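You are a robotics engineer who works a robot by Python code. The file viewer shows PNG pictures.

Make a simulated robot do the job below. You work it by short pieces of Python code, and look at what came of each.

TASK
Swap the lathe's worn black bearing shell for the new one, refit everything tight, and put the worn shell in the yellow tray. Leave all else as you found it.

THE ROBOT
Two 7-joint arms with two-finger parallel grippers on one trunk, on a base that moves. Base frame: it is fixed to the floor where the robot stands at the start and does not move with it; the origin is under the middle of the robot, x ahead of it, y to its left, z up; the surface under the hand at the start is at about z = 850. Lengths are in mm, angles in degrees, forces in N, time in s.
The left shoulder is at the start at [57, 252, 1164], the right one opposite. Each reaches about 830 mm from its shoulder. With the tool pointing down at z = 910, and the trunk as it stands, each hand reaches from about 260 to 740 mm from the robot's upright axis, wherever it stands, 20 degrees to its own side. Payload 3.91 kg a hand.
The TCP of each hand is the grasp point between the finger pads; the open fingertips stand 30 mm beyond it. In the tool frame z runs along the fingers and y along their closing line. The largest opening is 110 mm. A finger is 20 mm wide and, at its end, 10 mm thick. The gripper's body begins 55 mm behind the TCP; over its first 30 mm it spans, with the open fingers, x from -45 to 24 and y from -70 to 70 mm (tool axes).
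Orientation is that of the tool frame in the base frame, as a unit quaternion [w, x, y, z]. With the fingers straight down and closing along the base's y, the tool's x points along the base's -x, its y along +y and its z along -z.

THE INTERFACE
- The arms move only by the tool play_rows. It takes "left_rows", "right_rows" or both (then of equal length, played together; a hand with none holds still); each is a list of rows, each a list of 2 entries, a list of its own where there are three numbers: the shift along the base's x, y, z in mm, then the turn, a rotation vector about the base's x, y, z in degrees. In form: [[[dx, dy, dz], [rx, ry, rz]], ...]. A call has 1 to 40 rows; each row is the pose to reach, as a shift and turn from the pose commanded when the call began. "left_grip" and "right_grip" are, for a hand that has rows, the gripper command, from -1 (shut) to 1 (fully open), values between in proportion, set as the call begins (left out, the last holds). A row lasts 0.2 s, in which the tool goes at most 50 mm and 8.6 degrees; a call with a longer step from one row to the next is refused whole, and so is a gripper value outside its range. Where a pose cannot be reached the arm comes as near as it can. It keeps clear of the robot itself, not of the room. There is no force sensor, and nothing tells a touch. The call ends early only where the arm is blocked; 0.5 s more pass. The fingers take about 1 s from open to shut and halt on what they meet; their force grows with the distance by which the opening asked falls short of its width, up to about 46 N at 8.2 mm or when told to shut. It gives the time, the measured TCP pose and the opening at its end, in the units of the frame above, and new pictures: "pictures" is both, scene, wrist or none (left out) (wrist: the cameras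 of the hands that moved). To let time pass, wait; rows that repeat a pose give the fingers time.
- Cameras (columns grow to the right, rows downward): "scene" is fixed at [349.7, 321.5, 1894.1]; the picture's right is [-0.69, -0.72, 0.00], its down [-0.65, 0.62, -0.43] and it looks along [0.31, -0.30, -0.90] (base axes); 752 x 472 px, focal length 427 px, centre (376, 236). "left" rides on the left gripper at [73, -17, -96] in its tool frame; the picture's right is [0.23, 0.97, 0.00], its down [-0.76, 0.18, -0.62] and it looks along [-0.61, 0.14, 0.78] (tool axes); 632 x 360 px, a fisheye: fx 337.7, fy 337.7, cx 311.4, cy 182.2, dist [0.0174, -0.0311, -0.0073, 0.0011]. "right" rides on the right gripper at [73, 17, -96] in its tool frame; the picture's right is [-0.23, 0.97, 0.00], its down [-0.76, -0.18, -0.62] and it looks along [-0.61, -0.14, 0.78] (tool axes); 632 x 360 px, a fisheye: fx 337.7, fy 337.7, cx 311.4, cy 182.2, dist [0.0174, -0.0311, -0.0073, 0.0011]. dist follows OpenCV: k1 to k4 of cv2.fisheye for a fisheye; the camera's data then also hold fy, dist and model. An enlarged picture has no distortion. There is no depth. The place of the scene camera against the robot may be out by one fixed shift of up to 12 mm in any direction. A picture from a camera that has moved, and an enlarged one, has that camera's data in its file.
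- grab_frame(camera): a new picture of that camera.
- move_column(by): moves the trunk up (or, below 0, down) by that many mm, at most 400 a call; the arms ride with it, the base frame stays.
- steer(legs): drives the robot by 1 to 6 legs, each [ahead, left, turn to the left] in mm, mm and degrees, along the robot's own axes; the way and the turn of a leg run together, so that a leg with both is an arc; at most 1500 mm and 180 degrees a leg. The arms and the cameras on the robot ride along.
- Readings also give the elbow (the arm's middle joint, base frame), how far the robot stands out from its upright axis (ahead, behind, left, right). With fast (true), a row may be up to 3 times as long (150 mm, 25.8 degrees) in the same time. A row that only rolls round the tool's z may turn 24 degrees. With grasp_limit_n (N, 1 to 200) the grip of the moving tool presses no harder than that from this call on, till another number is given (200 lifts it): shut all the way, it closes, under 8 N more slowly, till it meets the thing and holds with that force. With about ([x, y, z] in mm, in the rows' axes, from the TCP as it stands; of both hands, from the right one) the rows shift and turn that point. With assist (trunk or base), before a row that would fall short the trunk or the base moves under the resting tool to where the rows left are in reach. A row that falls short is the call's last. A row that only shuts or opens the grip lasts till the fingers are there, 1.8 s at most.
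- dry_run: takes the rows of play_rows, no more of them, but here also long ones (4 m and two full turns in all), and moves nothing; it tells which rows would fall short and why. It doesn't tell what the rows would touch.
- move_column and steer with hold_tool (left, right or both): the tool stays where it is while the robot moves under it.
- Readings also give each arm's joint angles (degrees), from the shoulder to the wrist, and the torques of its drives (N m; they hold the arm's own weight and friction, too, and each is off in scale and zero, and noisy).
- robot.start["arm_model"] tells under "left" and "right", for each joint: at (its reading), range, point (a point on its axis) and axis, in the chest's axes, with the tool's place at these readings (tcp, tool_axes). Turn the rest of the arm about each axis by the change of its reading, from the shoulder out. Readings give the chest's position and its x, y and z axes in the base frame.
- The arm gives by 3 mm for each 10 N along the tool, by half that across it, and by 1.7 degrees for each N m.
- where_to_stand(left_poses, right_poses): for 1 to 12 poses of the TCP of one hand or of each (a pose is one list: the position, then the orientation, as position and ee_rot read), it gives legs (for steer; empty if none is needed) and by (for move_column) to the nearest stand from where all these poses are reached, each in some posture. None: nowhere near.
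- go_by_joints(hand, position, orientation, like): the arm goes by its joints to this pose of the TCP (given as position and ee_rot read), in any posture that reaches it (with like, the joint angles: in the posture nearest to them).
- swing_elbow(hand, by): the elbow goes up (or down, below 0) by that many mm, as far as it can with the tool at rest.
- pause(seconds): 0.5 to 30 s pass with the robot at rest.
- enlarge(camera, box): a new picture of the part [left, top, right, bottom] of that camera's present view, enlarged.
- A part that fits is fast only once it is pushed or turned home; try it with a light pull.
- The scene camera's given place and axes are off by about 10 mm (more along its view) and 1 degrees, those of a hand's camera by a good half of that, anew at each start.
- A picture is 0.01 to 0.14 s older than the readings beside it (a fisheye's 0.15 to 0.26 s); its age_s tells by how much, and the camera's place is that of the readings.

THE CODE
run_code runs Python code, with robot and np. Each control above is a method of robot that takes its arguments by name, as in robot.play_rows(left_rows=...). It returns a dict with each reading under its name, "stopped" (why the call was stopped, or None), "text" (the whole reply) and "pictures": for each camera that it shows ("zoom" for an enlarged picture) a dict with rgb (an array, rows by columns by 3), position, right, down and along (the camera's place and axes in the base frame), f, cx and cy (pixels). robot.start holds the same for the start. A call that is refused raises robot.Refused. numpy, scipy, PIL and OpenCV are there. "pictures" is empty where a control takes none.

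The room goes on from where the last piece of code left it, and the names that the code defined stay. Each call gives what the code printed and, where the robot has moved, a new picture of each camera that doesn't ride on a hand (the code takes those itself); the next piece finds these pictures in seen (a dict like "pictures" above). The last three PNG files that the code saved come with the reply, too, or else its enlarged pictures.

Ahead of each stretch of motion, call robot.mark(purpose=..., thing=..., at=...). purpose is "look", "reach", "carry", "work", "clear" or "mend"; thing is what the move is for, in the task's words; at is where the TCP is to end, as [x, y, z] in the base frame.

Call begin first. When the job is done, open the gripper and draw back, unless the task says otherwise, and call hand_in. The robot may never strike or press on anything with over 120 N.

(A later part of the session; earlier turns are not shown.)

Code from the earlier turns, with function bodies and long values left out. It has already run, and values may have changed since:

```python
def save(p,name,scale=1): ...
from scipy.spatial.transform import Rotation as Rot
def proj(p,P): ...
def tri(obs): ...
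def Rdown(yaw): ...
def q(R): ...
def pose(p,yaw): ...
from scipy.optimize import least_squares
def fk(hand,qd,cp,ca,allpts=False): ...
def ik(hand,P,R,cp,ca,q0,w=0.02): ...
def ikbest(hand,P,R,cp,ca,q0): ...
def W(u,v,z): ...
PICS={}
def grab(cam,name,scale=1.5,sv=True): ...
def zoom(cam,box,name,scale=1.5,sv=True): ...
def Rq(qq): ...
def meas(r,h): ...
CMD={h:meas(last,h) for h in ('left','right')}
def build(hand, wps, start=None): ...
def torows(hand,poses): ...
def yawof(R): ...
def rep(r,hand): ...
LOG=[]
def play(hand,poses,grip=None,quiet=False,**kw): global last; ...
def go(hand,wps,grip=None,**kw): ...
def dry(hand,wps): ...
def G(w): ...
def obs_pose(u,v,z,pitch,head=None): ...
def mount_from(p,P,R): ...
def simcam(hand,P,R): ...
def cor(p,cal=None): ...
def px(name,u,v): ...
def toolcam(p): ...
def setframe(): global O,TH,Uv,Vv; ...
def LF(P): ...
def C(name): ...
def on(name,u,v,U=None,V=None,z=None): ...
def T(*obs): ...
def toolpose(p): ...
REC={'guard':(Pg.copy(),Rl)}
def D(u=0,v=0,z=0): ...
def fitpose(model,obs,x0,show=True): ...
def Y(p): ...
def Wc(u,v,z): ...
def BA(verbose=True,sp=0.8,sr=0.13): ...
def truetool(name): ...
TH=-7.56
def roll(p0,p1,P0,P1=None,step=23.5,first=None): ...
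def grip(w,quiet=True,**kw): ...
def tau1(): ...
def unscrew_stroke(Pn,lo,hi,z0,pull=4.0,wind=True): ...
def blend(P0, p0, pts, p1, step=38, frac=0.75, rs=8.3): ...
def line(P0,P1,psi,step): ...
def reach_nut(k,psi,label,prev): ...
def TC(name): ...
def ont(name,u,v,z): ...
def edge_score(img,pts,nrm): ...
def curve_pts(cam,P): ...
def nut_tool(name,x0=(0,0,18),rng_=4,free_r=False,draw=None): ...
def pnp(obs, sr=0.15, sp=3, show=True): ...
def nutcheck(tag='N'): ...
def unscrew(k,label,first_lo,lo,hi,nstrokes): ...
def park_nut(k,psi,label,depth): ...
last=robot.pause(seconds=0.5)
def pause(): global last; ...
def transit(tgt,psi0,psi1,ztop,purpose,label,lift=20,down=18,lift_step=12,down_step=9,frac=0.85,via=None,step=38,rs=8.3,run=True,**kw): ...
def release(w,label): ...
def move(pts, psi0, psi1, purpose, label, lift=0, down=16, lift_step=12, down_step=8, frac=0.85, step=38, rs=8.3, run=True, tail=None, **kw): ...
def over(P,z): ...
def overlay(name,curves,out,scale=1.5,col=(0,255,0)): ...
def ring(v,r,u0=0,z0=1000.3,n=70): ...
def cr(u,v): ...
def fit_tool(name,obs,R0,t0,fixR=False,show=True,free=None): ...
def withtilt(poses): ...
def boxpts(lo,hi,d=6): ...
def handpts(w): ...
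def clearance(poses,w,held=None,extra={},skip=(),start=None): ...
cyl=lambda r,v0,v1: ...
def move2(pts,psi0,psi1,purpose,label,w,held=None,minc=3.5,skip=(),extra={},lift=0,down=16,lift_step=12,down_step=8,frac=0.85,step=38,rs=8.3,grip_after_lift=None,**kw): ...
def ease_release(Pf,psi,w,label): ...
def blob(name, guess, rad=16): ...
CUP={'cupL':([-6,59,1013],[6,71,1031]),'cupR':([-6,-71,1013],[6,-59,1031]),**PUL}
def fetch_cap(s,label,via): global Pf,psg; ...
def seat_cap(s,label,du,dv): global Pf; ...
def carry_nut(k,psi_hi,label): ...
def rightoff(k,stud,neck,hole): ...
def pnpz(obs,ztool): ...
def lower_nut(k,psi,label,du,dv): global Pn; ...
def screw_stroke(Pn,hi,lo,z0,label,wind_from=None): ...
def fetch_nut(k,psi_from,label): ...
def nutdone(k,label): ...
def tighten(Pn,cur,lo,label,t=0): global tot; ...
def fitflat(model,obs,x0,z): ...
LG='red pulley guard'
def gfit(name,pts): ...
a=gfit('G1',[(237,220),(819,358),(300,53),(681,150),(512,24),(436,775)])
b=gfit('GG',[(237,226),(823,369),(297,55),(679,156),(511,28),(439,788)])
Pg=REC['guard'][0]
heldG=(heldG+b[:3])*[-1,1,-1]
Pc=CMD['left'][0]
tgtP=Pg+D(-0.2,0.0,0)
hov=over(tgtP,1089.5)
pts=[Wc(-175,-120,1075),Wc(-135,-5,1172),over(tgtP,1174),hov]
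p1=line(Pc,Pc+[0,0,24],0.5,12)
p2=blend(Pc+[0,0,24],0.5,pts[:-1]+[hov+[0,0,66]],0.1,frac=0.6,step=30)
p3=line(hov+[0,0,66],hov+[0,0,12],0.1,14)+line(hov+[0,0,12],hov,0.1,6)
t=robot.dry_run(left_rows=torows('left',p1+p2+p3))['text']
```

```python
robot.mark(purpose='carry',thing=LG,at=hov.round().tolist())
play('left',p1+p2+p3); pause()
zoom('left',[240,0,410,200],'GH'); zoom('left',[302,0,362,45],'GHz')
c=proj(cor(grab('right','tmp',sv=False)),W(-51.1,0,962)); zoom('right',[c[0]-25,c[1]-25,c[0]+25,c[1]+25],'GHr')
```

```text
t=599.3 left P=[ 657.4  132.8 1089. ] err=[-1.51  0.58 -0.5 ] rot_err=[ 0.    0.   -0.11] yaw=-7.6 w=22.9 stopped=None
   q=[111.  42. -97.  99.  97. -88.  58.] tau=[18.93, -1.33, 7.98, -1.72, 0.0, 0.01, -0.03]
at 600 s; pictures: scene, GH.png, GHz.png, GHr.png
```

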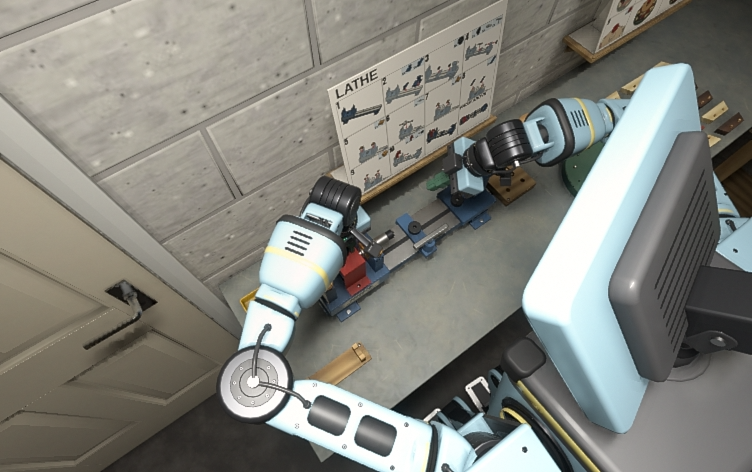

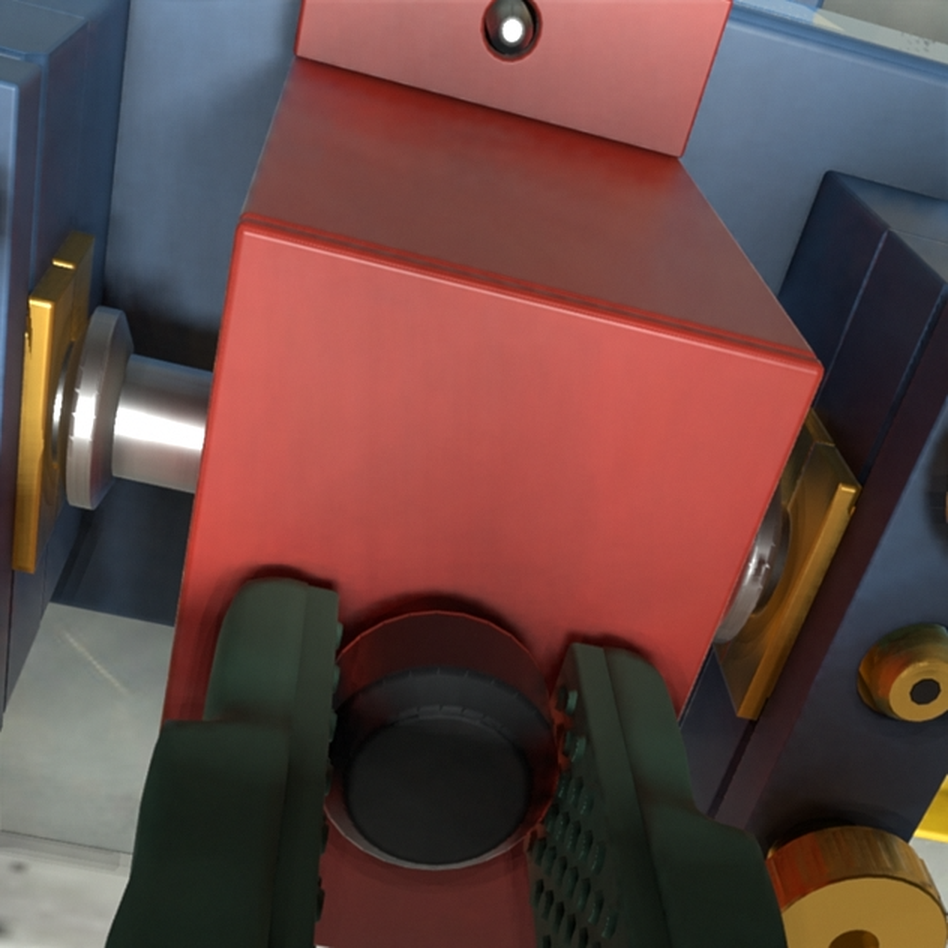

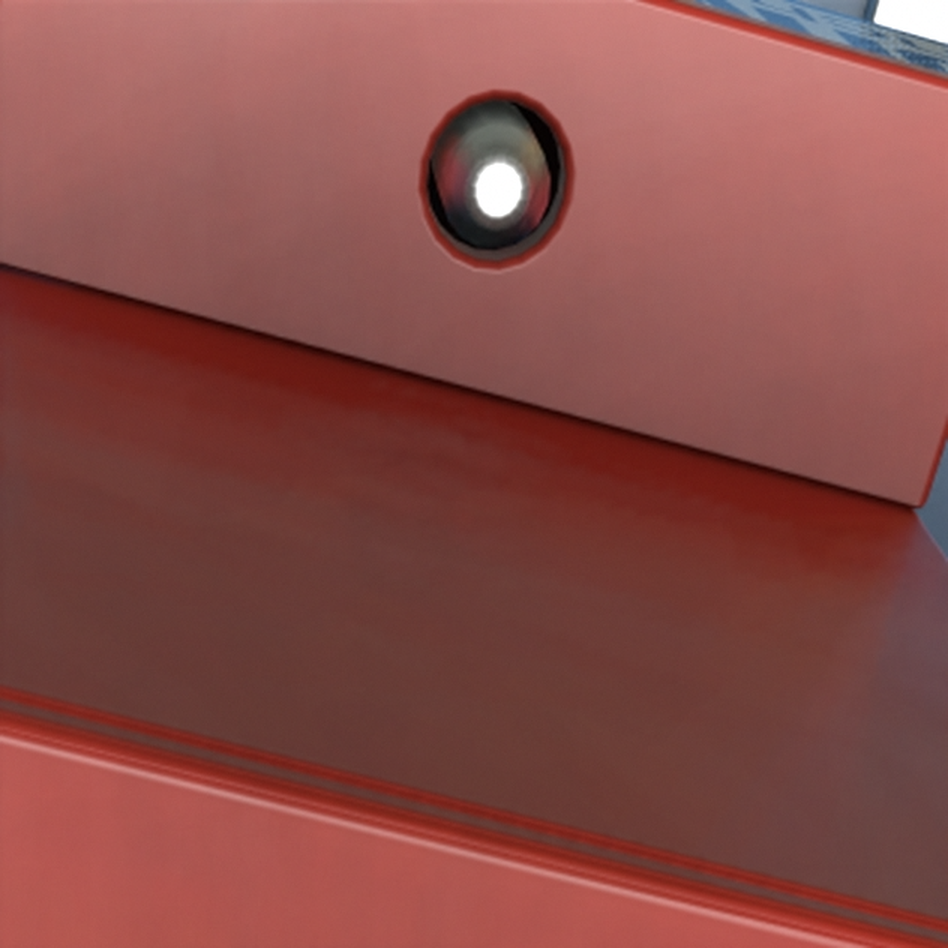

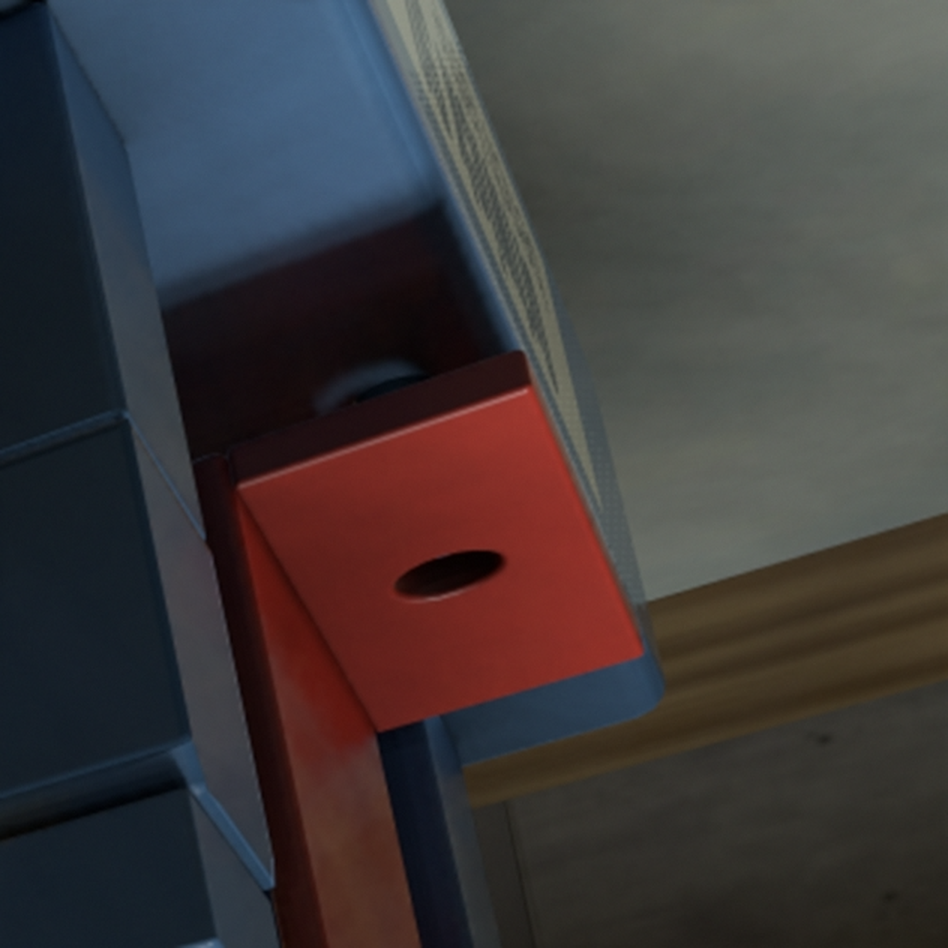

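```python
def tplane(name,u,v,z):
    cam=TC(name); x,y=px(name,u,v); d=cam['along']+cam['right']*(x-cam['cx'])/cam['f']+cam['down']*(y-cam['cy'])/cam['f']
    return cam['position']+d*(z-cam['position'][2])/d[2]
h=tplane('GHz',496,179,119.2); p=tplane('GHz',498,190,119.2+6.5); print('now  hole',h,'pin',p,'pin-hole (tool)',(p-h)[:2])
h=tplane('G0',512,24,121); p=tplane('G0',516,32,121-9.2); print('first hole',h,'pin',p,(p-h)[:2])
obs=[('GH',(-51.1,0,963.5),511.5,30),('GH',(-42.4,53.3,951),829,172),('GH',(-42.4,53.3,986),888,229),('GH',(0,65,1030.55),926,690)]
P,R=pnpz(obs,1089.3); print(LF(P),yawof(R)-TH)
for s in (-1,1): print('hole',LF(P+R.apply(np.array([-s*50.6-b[0],b[1]+s*50.6*np.radians(b[3]),119.2]))))
print('right cam hole',on('GHr',449,574,V=0), 'pin base',on('GHr',385,392,V=0))
```

```text
now  hole [ 50.75  -0.46 119.2 ] pin [ 49.54   0.41 125.7 ] pin-hole (tool) [-1.21  0.87]
first hole [ 50.83  -0.25 121.  ] pin [ 51.11  -0.38 111.8 ] [ 0.29 -0.13]
res [ 1.4 -0.  -1.  -0.4  0.7  1.8 -1.1 -2.1]
[  -1.21   -0.79 1089.21] -0.32471620196730644
hole [-51.99  -0.87 970.11]
hole [ 49.21  -0.83 969.92]
right cam hole [-51.47   0.   969.47] pin base [-50.     0.   950.94]
at 600 s; pictures: none, as the robot has not moved
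```

```python
Pc=CMD['left'][0]; Ps=over(Pc+D(1.25,0.8,0),1071.5); t0=tau1()
robot.mark(purpose='carry',thing=LG,at=Ps.round().tolist())
play('left',[(over(Ps,1088.6),Y(0.2)),(over(Ps,1087.2),Y(0.2))]+line(over(Ps,1087.2),over(Ps,1079),0.2,2.1))
print(t0,tau1())
if tau1()>t0-3 and last['left_position'][2]-1079<3:
    play('left',line(over(Ps,1079),Ps,0.2,2.5)); print(tau1())
pause(); zoom('left',[240,0,410,200],'GI'); zoom('right',[c[0]-25,c[1]-25,c[0]+25,c[1]+25],'GIr')
```

```text
t=601.2 left P=[ 660.1  131.9 1078.4] err=[-0.15 -0.95 -0.6 ] rot_err=[ 0.01  0.23 -0.32] yaw=-7.7 w=22.9 stopped=None
   q=[110.  41. -97.  99.  96. -88.  58.] tau=[18.95, -0.16, 8.18, -1.04, -0.16, 0.04, 0.02]
19.3 18.95
t=602.2 left P=[ 659.6  132.5 1073.4] err=[-0.65 -0.35  1.9 ] rot_err=[ 0.11 -0.12 -0.21] yaw=-7.6 w=22.9 stopped=None
   q=[110.  41. -97.  99.  95. -87.  58.] tau=[16.94, -0.19, 7.33, -1.61, 0.03, 0.1, -0.1]
16.94
at 603 s; pictures: scene, GI.png, GIr.png
```

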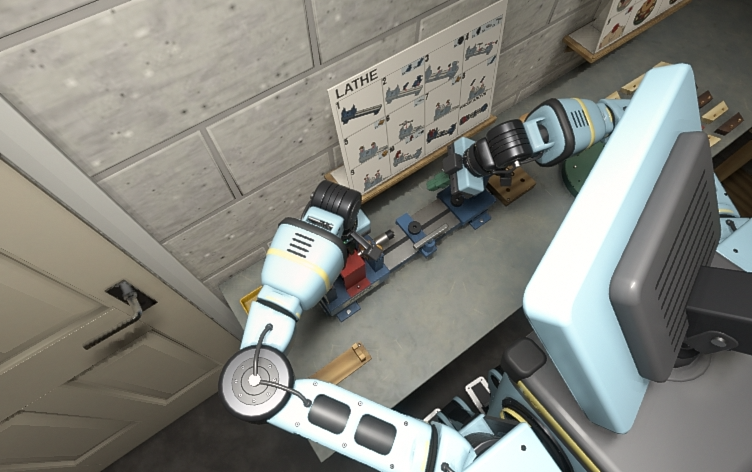

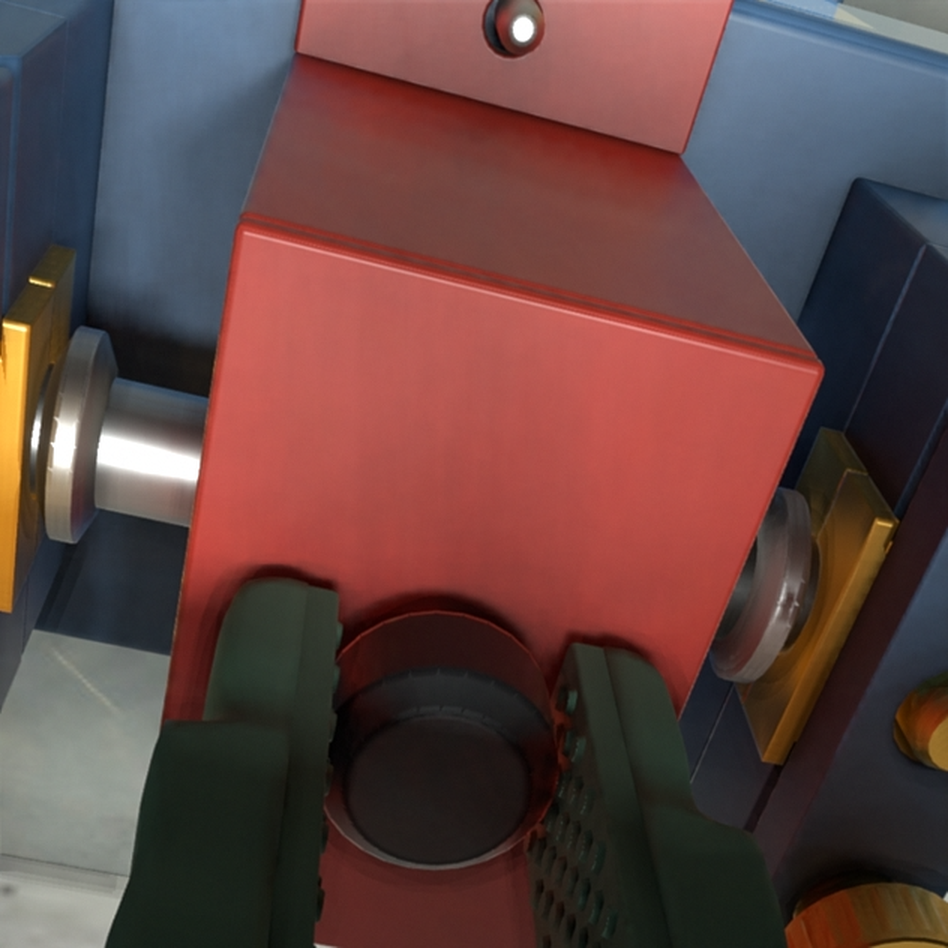

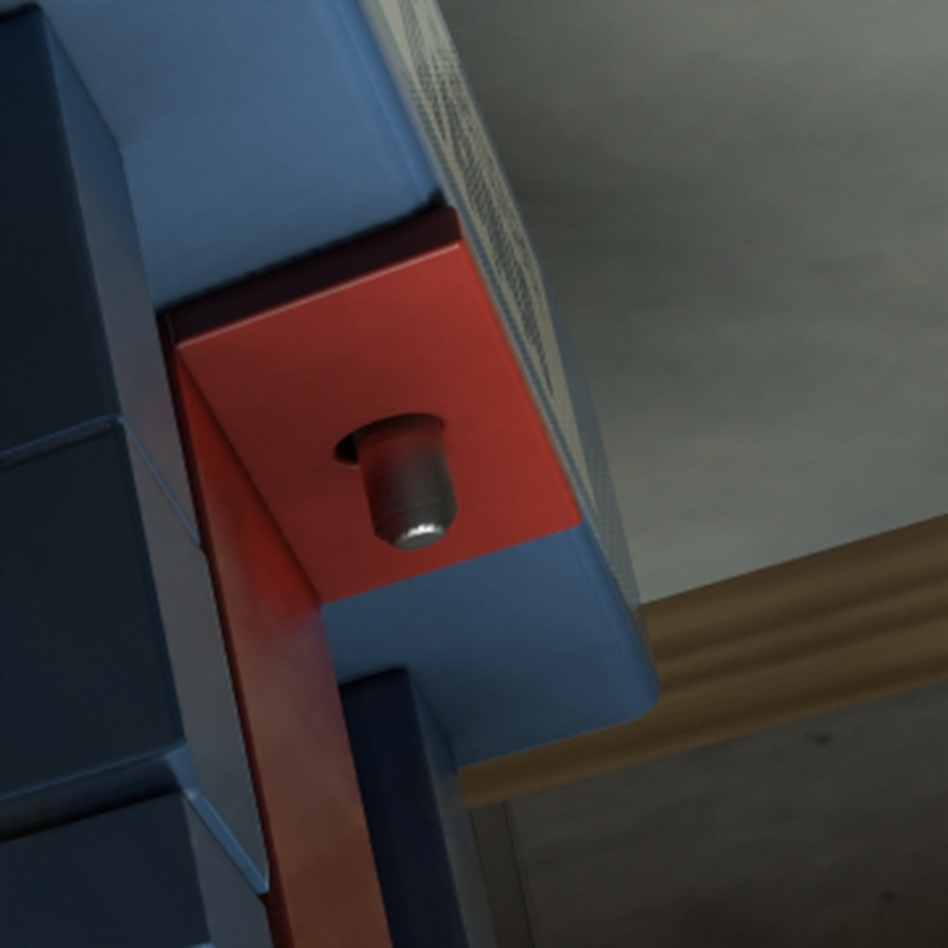

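```python
Pz=Ps+D(-0.3,0.2,0)
robot.mark(purpose='work',thing=LG,at=over(Pz,1066.5).round().tolist())
play('left',line(Ps,over(Pz,1066.5),0.2,2.5)); print('press',tau1())
pause(); zoom('right',[c[0]-25,c[1]-25,c[0]+25,c[1]+25],'GIr1')
robot.mark(purpose='work',thing=LG,at=over(Pz,1076).round().tolist())
play('left',line(over(Pz,1066.5),over(Pz,1076),0.2,3.2)); print('pull',tau1())
pause(); zoom('right',[c[0]-25,c[1]-25,c[0]+25,c[1]+25],'GIr2')
```

```text
t=603.5 left P=[ 659.5  132.4 1073.4] err=[-0.48 -0.69  6.9 ] rot_err=[ 0.11 -0.12 -0.21] yaw=-7.6 w=22.9 stopped=None
   q=[109.  41. -97.  99.  95. -87.  58.] tau=[11.67, -1.49, 3.96, -0.64, 0.03, 0.34, -0.09]
press 11.67
t=605.0 left P=[ 659.1  132.1 1075.9] err=[-0.88 -0.99 -0.1 ] rot_err=[-0.11  0.01 -0.21] yaw=-7.6 w=22.9 stopped=None
   q=[110.  41. -97.  99.  96. -88.  58.] tau=[18.9, -0.77, 8.11, -1.35, -0.02, 0.05, 0.0]
pull 18.9
at 605 s; pictures: scene, GIr1.png, GIr2.png
```

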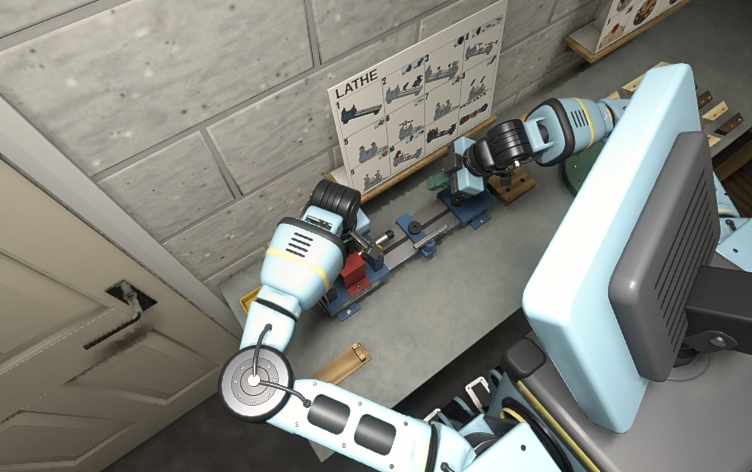

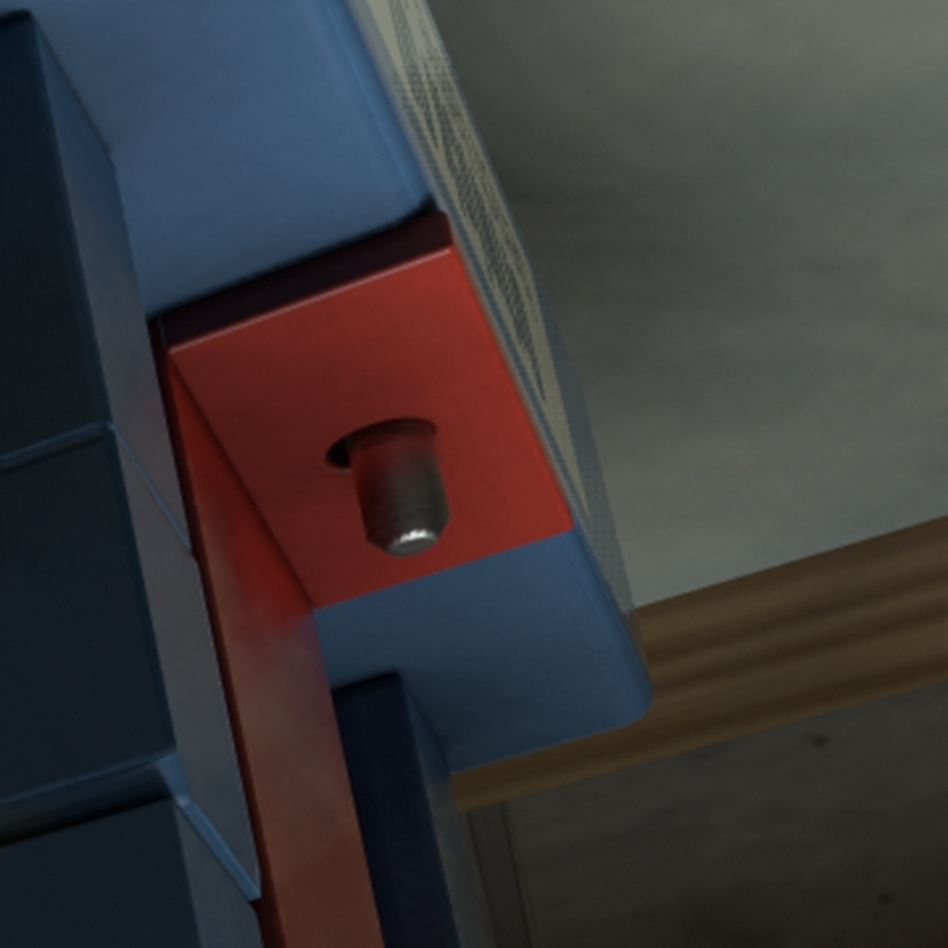

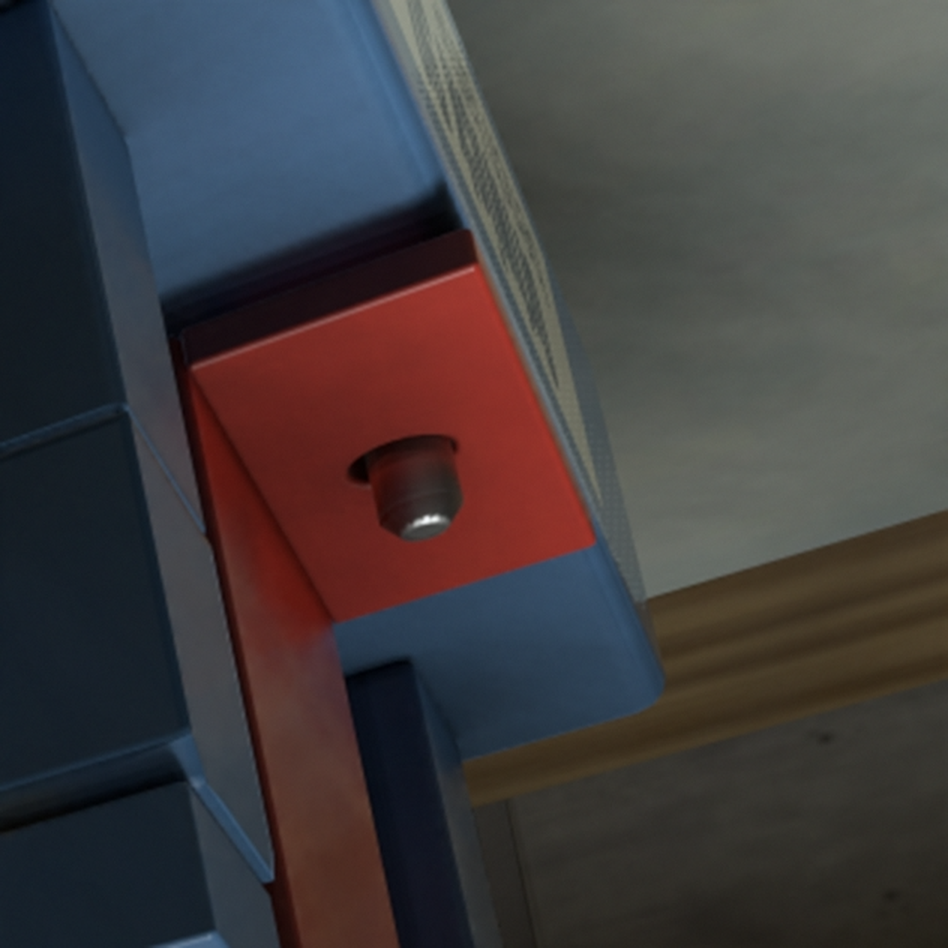

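```python
Pz2=Pz+D(-0.25,0.3,0)
robot.mark(purpose='work',thing=LG,at=over(Pz2,1063).round().tolist()); t0=tau1()
play('left',line(over(Pz,1076),over(Pz2,1089),0.2,6.5)+line(over(Pz2,1089),over(Pz2,1078),0.3,2.8))
if tau1()>t0-3 and last['left_position'][2]-1078<3:
    play('left',line(over(Pz2,1078),over(Pz2,1062.5),0.3,3.2)); print('press',tau1())
pause(); zoom('left',[240,0,410,200],'GI'); zoom('right',[c[0]-25,c[1]-25,c[0]+25,c[1]+25],'GIr')
```

```text
t=607.3 left P=[ 659.9  131.8 1078.2] err=[ 0.13 -1.62  0.2 ] rot_err=[-0.11  0.01  0.04] yaw=-7.2 w=22.9 stopped=None
   q=[110.  42. -96.  99.  96. -88.  59.] tau=[18.74, -0.46, 7.94, -1.35, -0.13, -0.12, 0.05]
t=608.5 left P=[ 659.4  132.2 1072.7] err=[-0.37 -1.22 10.2 ] rot_err=[-0.01 -0.23  0.15] yaw=-7.1 w=22.9 stopped=None
   q=[110.  41. -98.  99.  96. -87.  59.] tau=[7.91, -1.16, 1.74, -0.48, -0.13, 0.94, 0.02]
press 7.91
at 609 s; pictures: scene, GI.png, GIr.png
```

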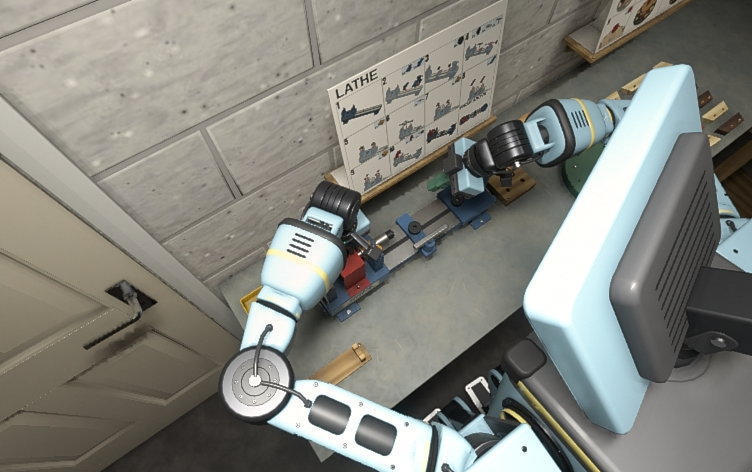

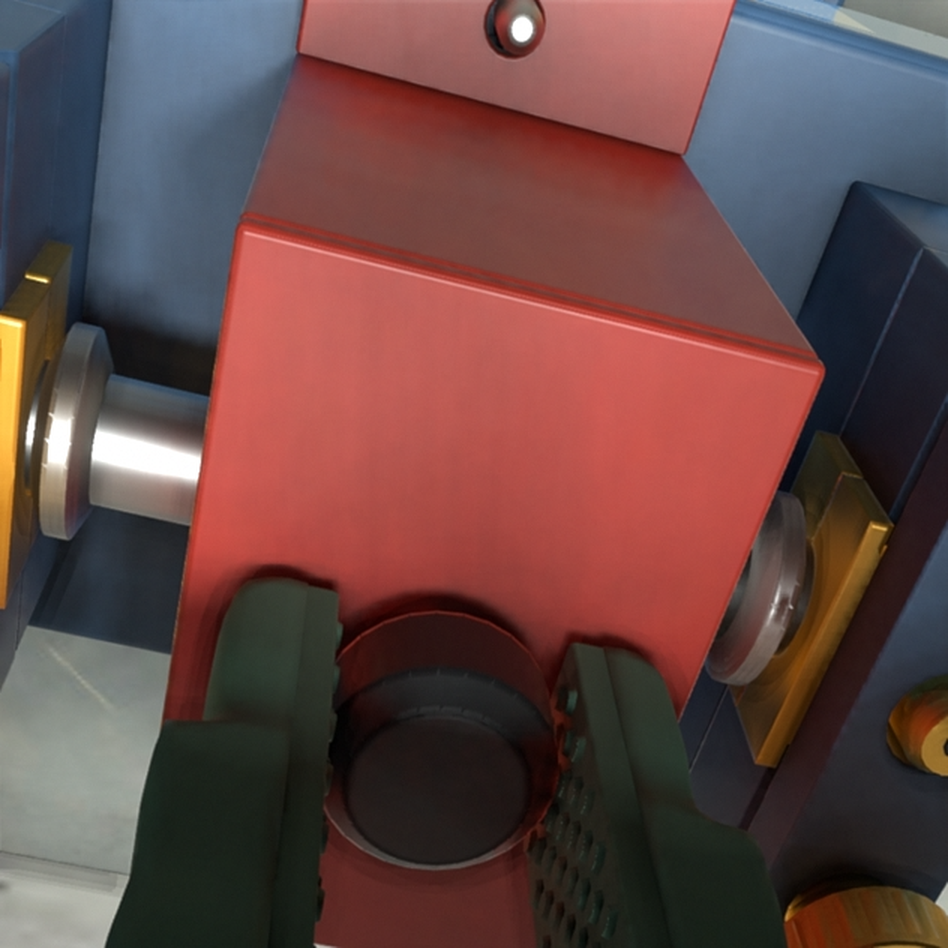

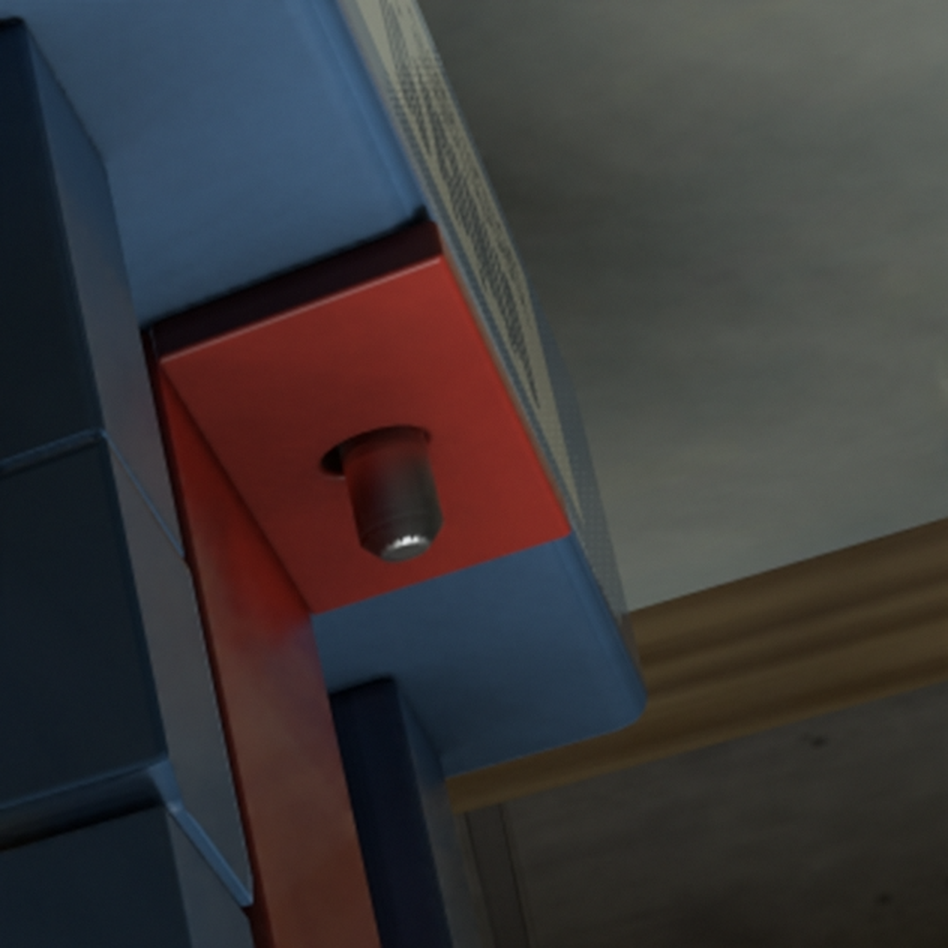

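```python
ease_release(over(Pz2,1072.6),0.3,48,LG); pause()
zoom('right',[405,60,555,215],'RF'); save(PICS['R2a'],'R2a.png',1.5); zoom('left',[240,0,410,200],'GF')
print(CMD['right'][0], CMD['right'][1].as_matrix().round(2), robot.start['left_position'], robot.start['right_position'], last['right_position'], last['right_elbow'] if 'right_elbow' in last else list(last.keys()))
```

```text
[ 626.47 -120.47 1104.35] [[-0.49 -0.75  0.45]
 [-0.67  0.65  0.35]
 [-0.56 -0.13 -0.82]] [350.6, 395.7, 1166.3] [299.2, -3.7, 1152.7] [627.4, -121.3, 1104.1] [394.2, -455.8, 1229.3]
at 611 s; pictures: scene, RF.png, R2a.png, GF.png
```

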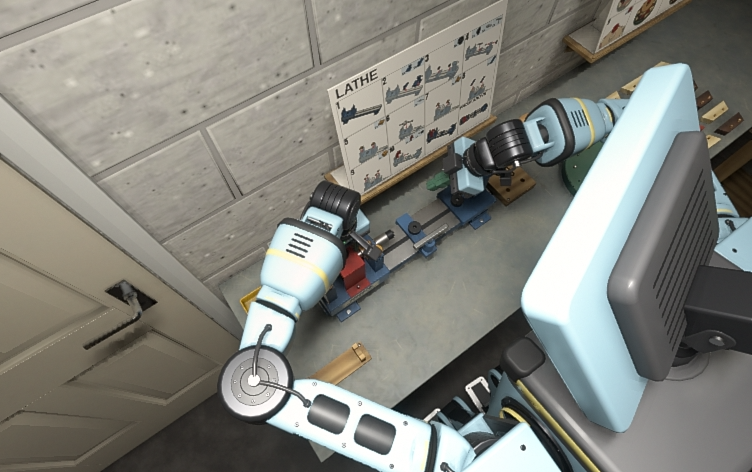

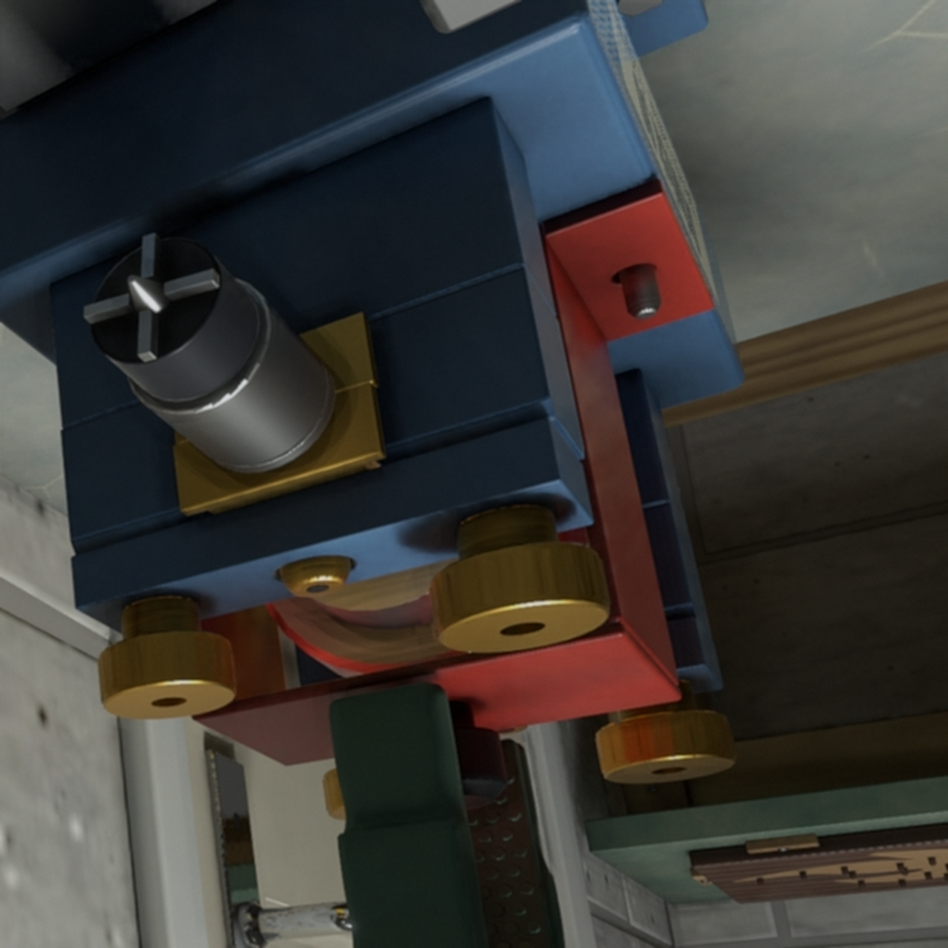

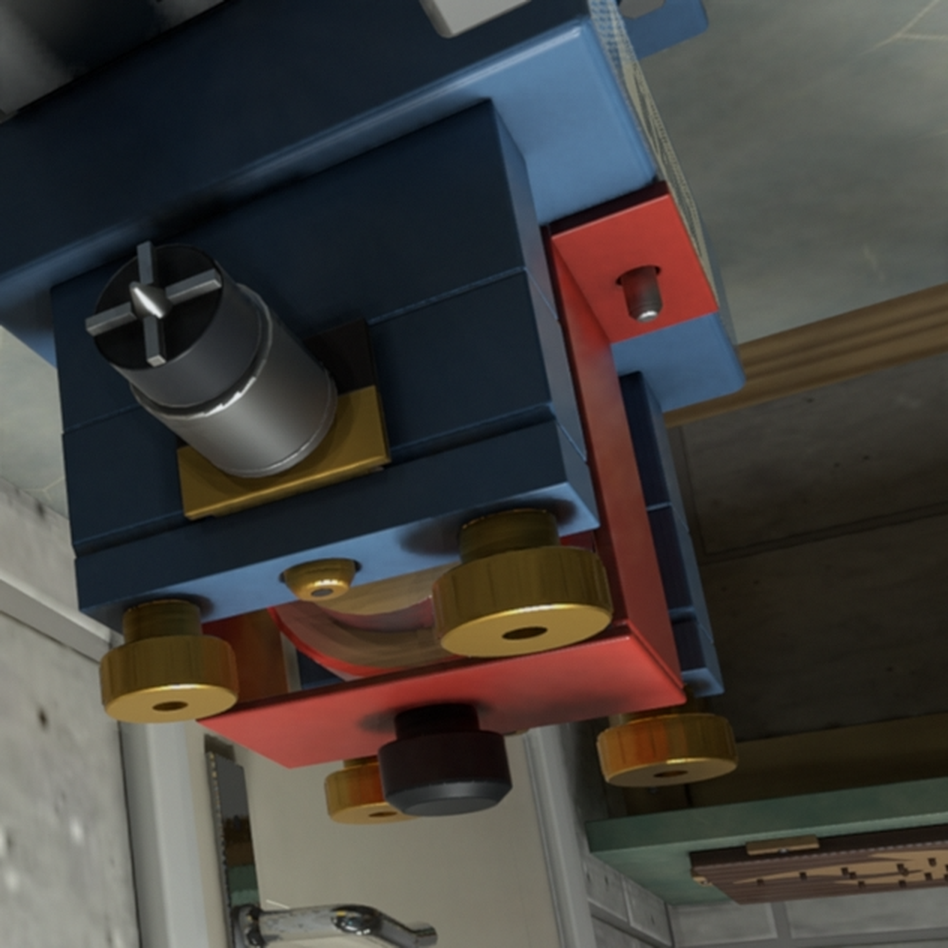

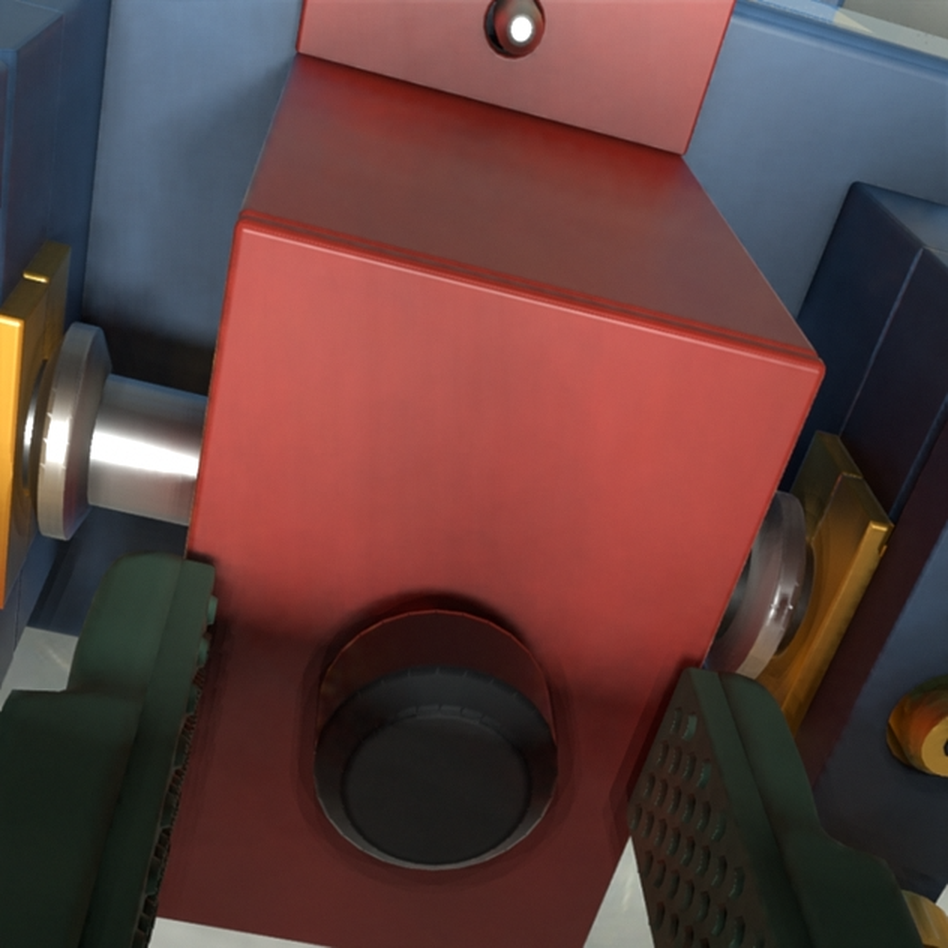

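```python
Pc=CMD['left'][0]; endL=np.array([490,255,1175.])
pl=line(Pc,Pc+[0,0,36],0.3,18)+blend(Pc+[0,0,36],0.3,[over(Pc,1135),endL],0.3,step=36)
Pr,Rr=CMD['right']; endR=Pr+[-150,-25,60]; n=len(pl)
pr=[(Pr+(endR-Pr)*(3*s*s-2*s**3),Rr) for s in np.arange(1,n+1)/n]
print(n,clearance(pl,110,None,CUP,('guardP','knobP')))
t=robot.dry_run(left_rows=torows('left',pl),right_rows=torows('right',pr))['text']; print(t)
if 'short' not in t:
    robot.mark(purpose='clear',thing=LG,at=endL.tolist())
    last=robot.play_rows(left_rows=torows('left',pl),right_rows=torows('right',pr),left_grip=1,right_grip=1); LOG.append(last)
    CMD['left']=pl[-1]; CMD['right']=pr[-1]; print(last['stopped'],last['left_position'],last['right_position'],last['left_grip_width'],last['right_grip_width'])
    pause(); zoom('scene',[230,200,470,340],'SF'); grab('left','LFin'); grab('right','RFin')
```

```text
10 {'nutn4': (10.5, 0), 'nutn3': (8.6, 0), 'nutn2': (9.9, 0), 'nutn1': (9.1, 0)}
every row is in reach
None [488.8, 255.3, 1173.8] [477.8, -146.4, 1163.5] 109.9 110.2
at 614 s; pictures: scene, SF.png, LFin.png, RFin.png
```

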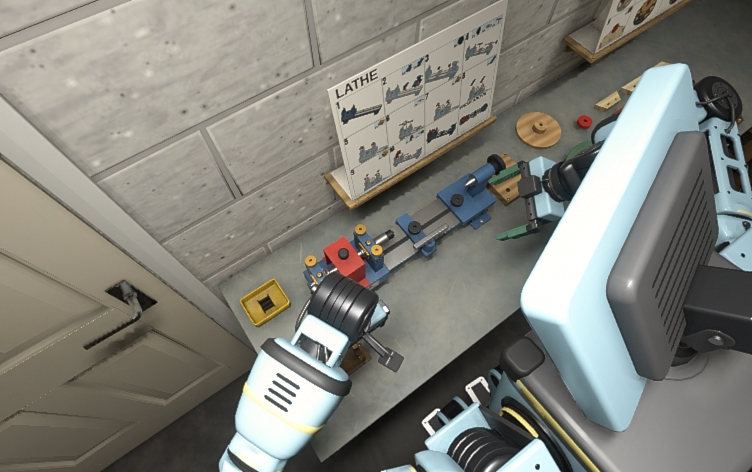

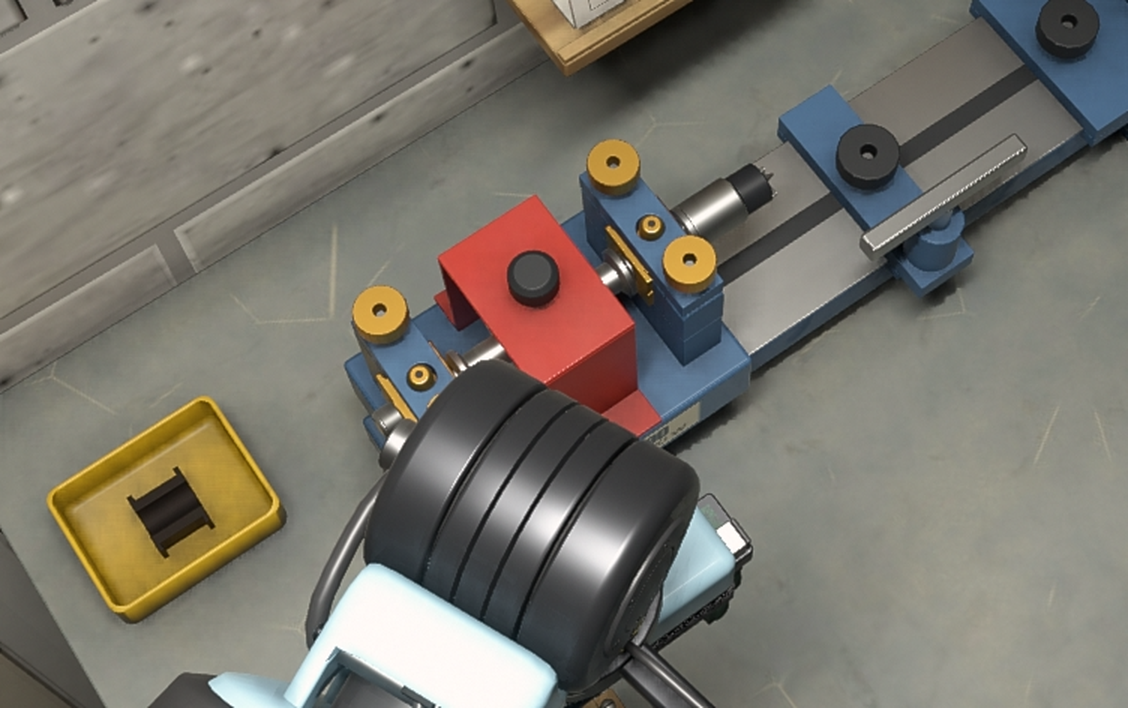

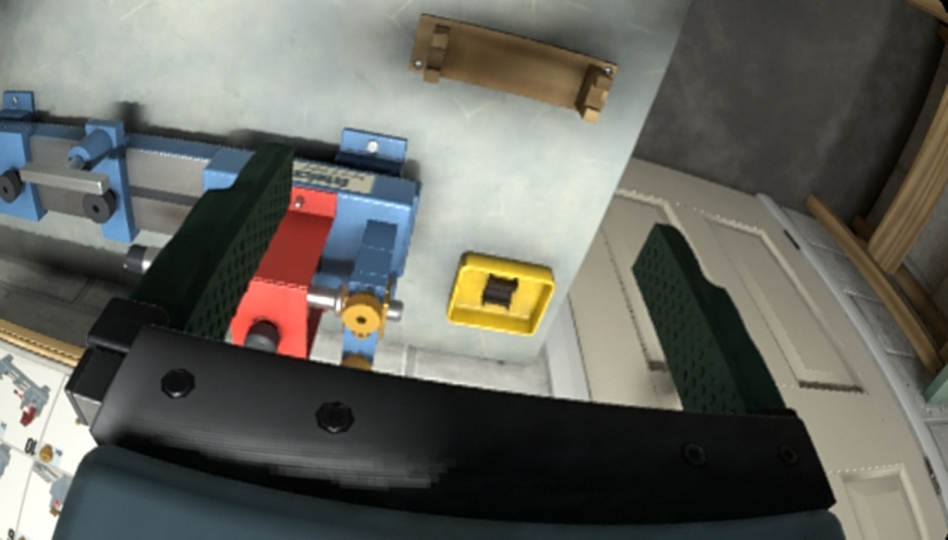

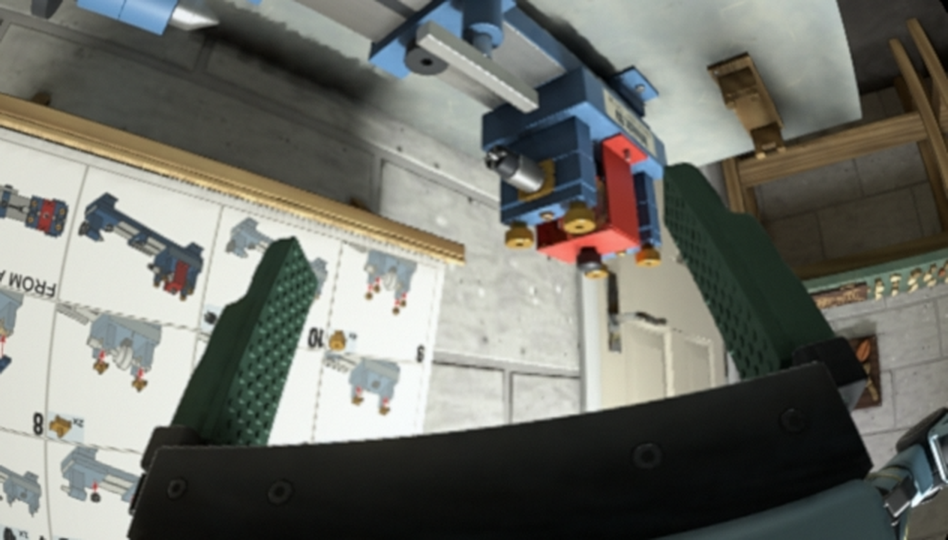

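```python
from PIL import Image
a=robot.start['pictures']['scene']['rgb']; b=robot.grab_frame(camera='scene')['pictures']['scene']['rgb']
im=np.vstack([np.array(a)[40:400,200:752],np.array(b)[40:400,200:752]]).astype(np.uint8)
Image.fromarray(im).resize((im.shape[1]*2,im.shape[0]*2),Image.LANCZOS).save('cmp.png')
```

```text
at 614 s; pictures: cmp.png
```

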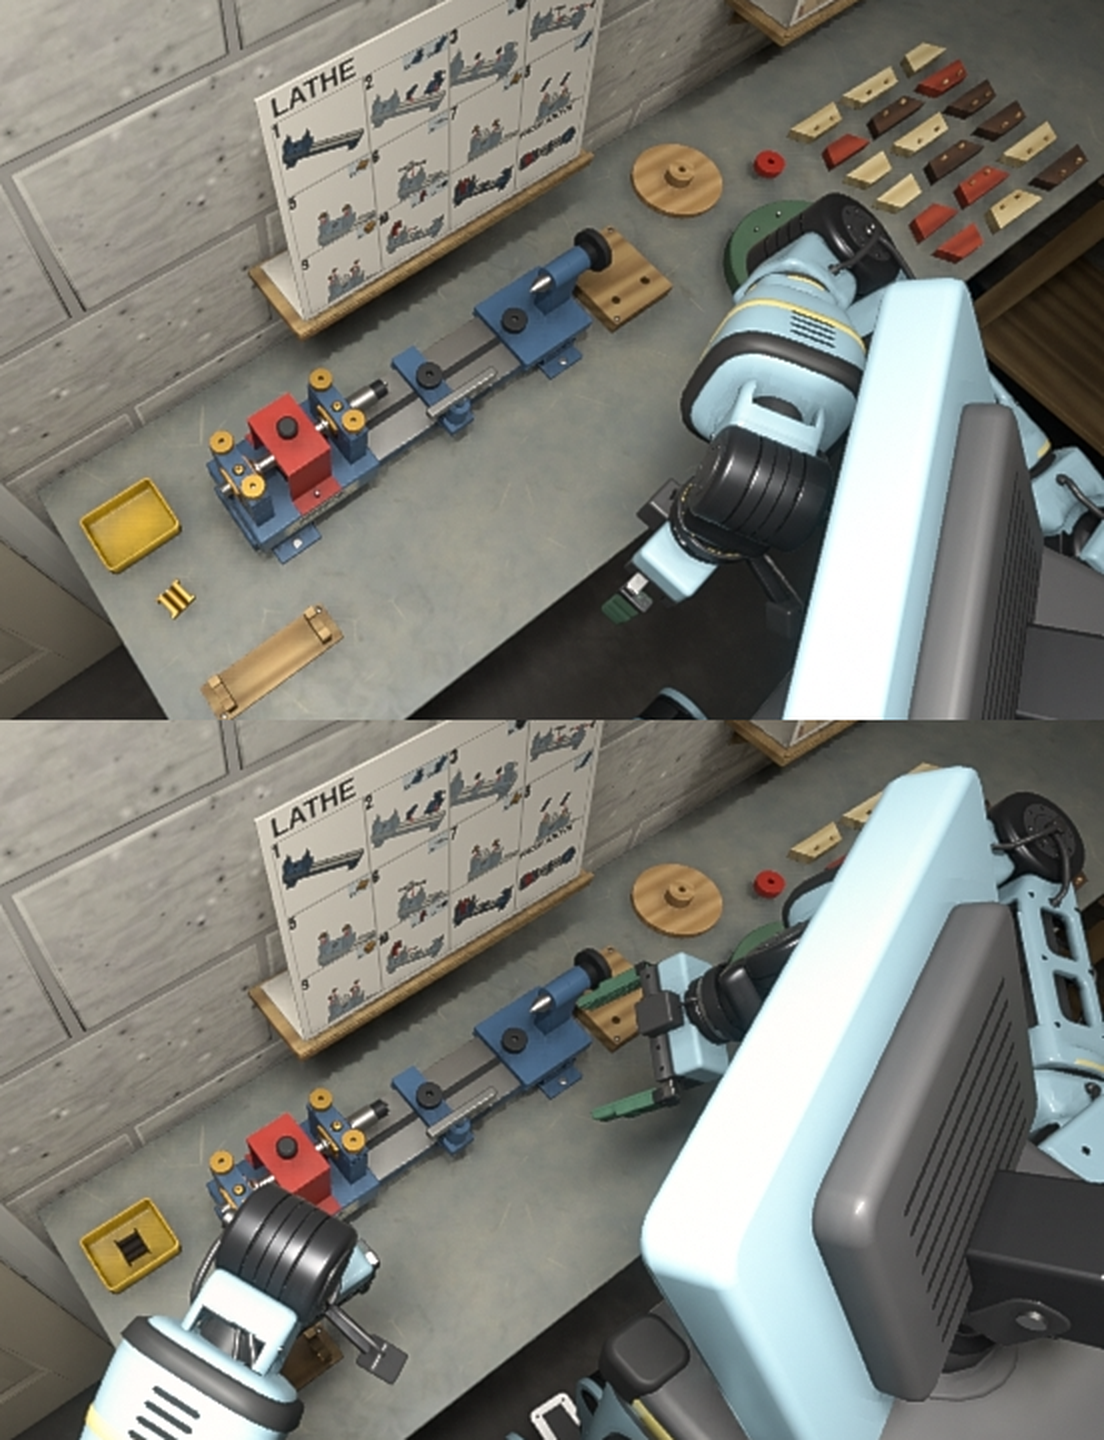

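Request:
hand_in()

```text
Handed in.
```

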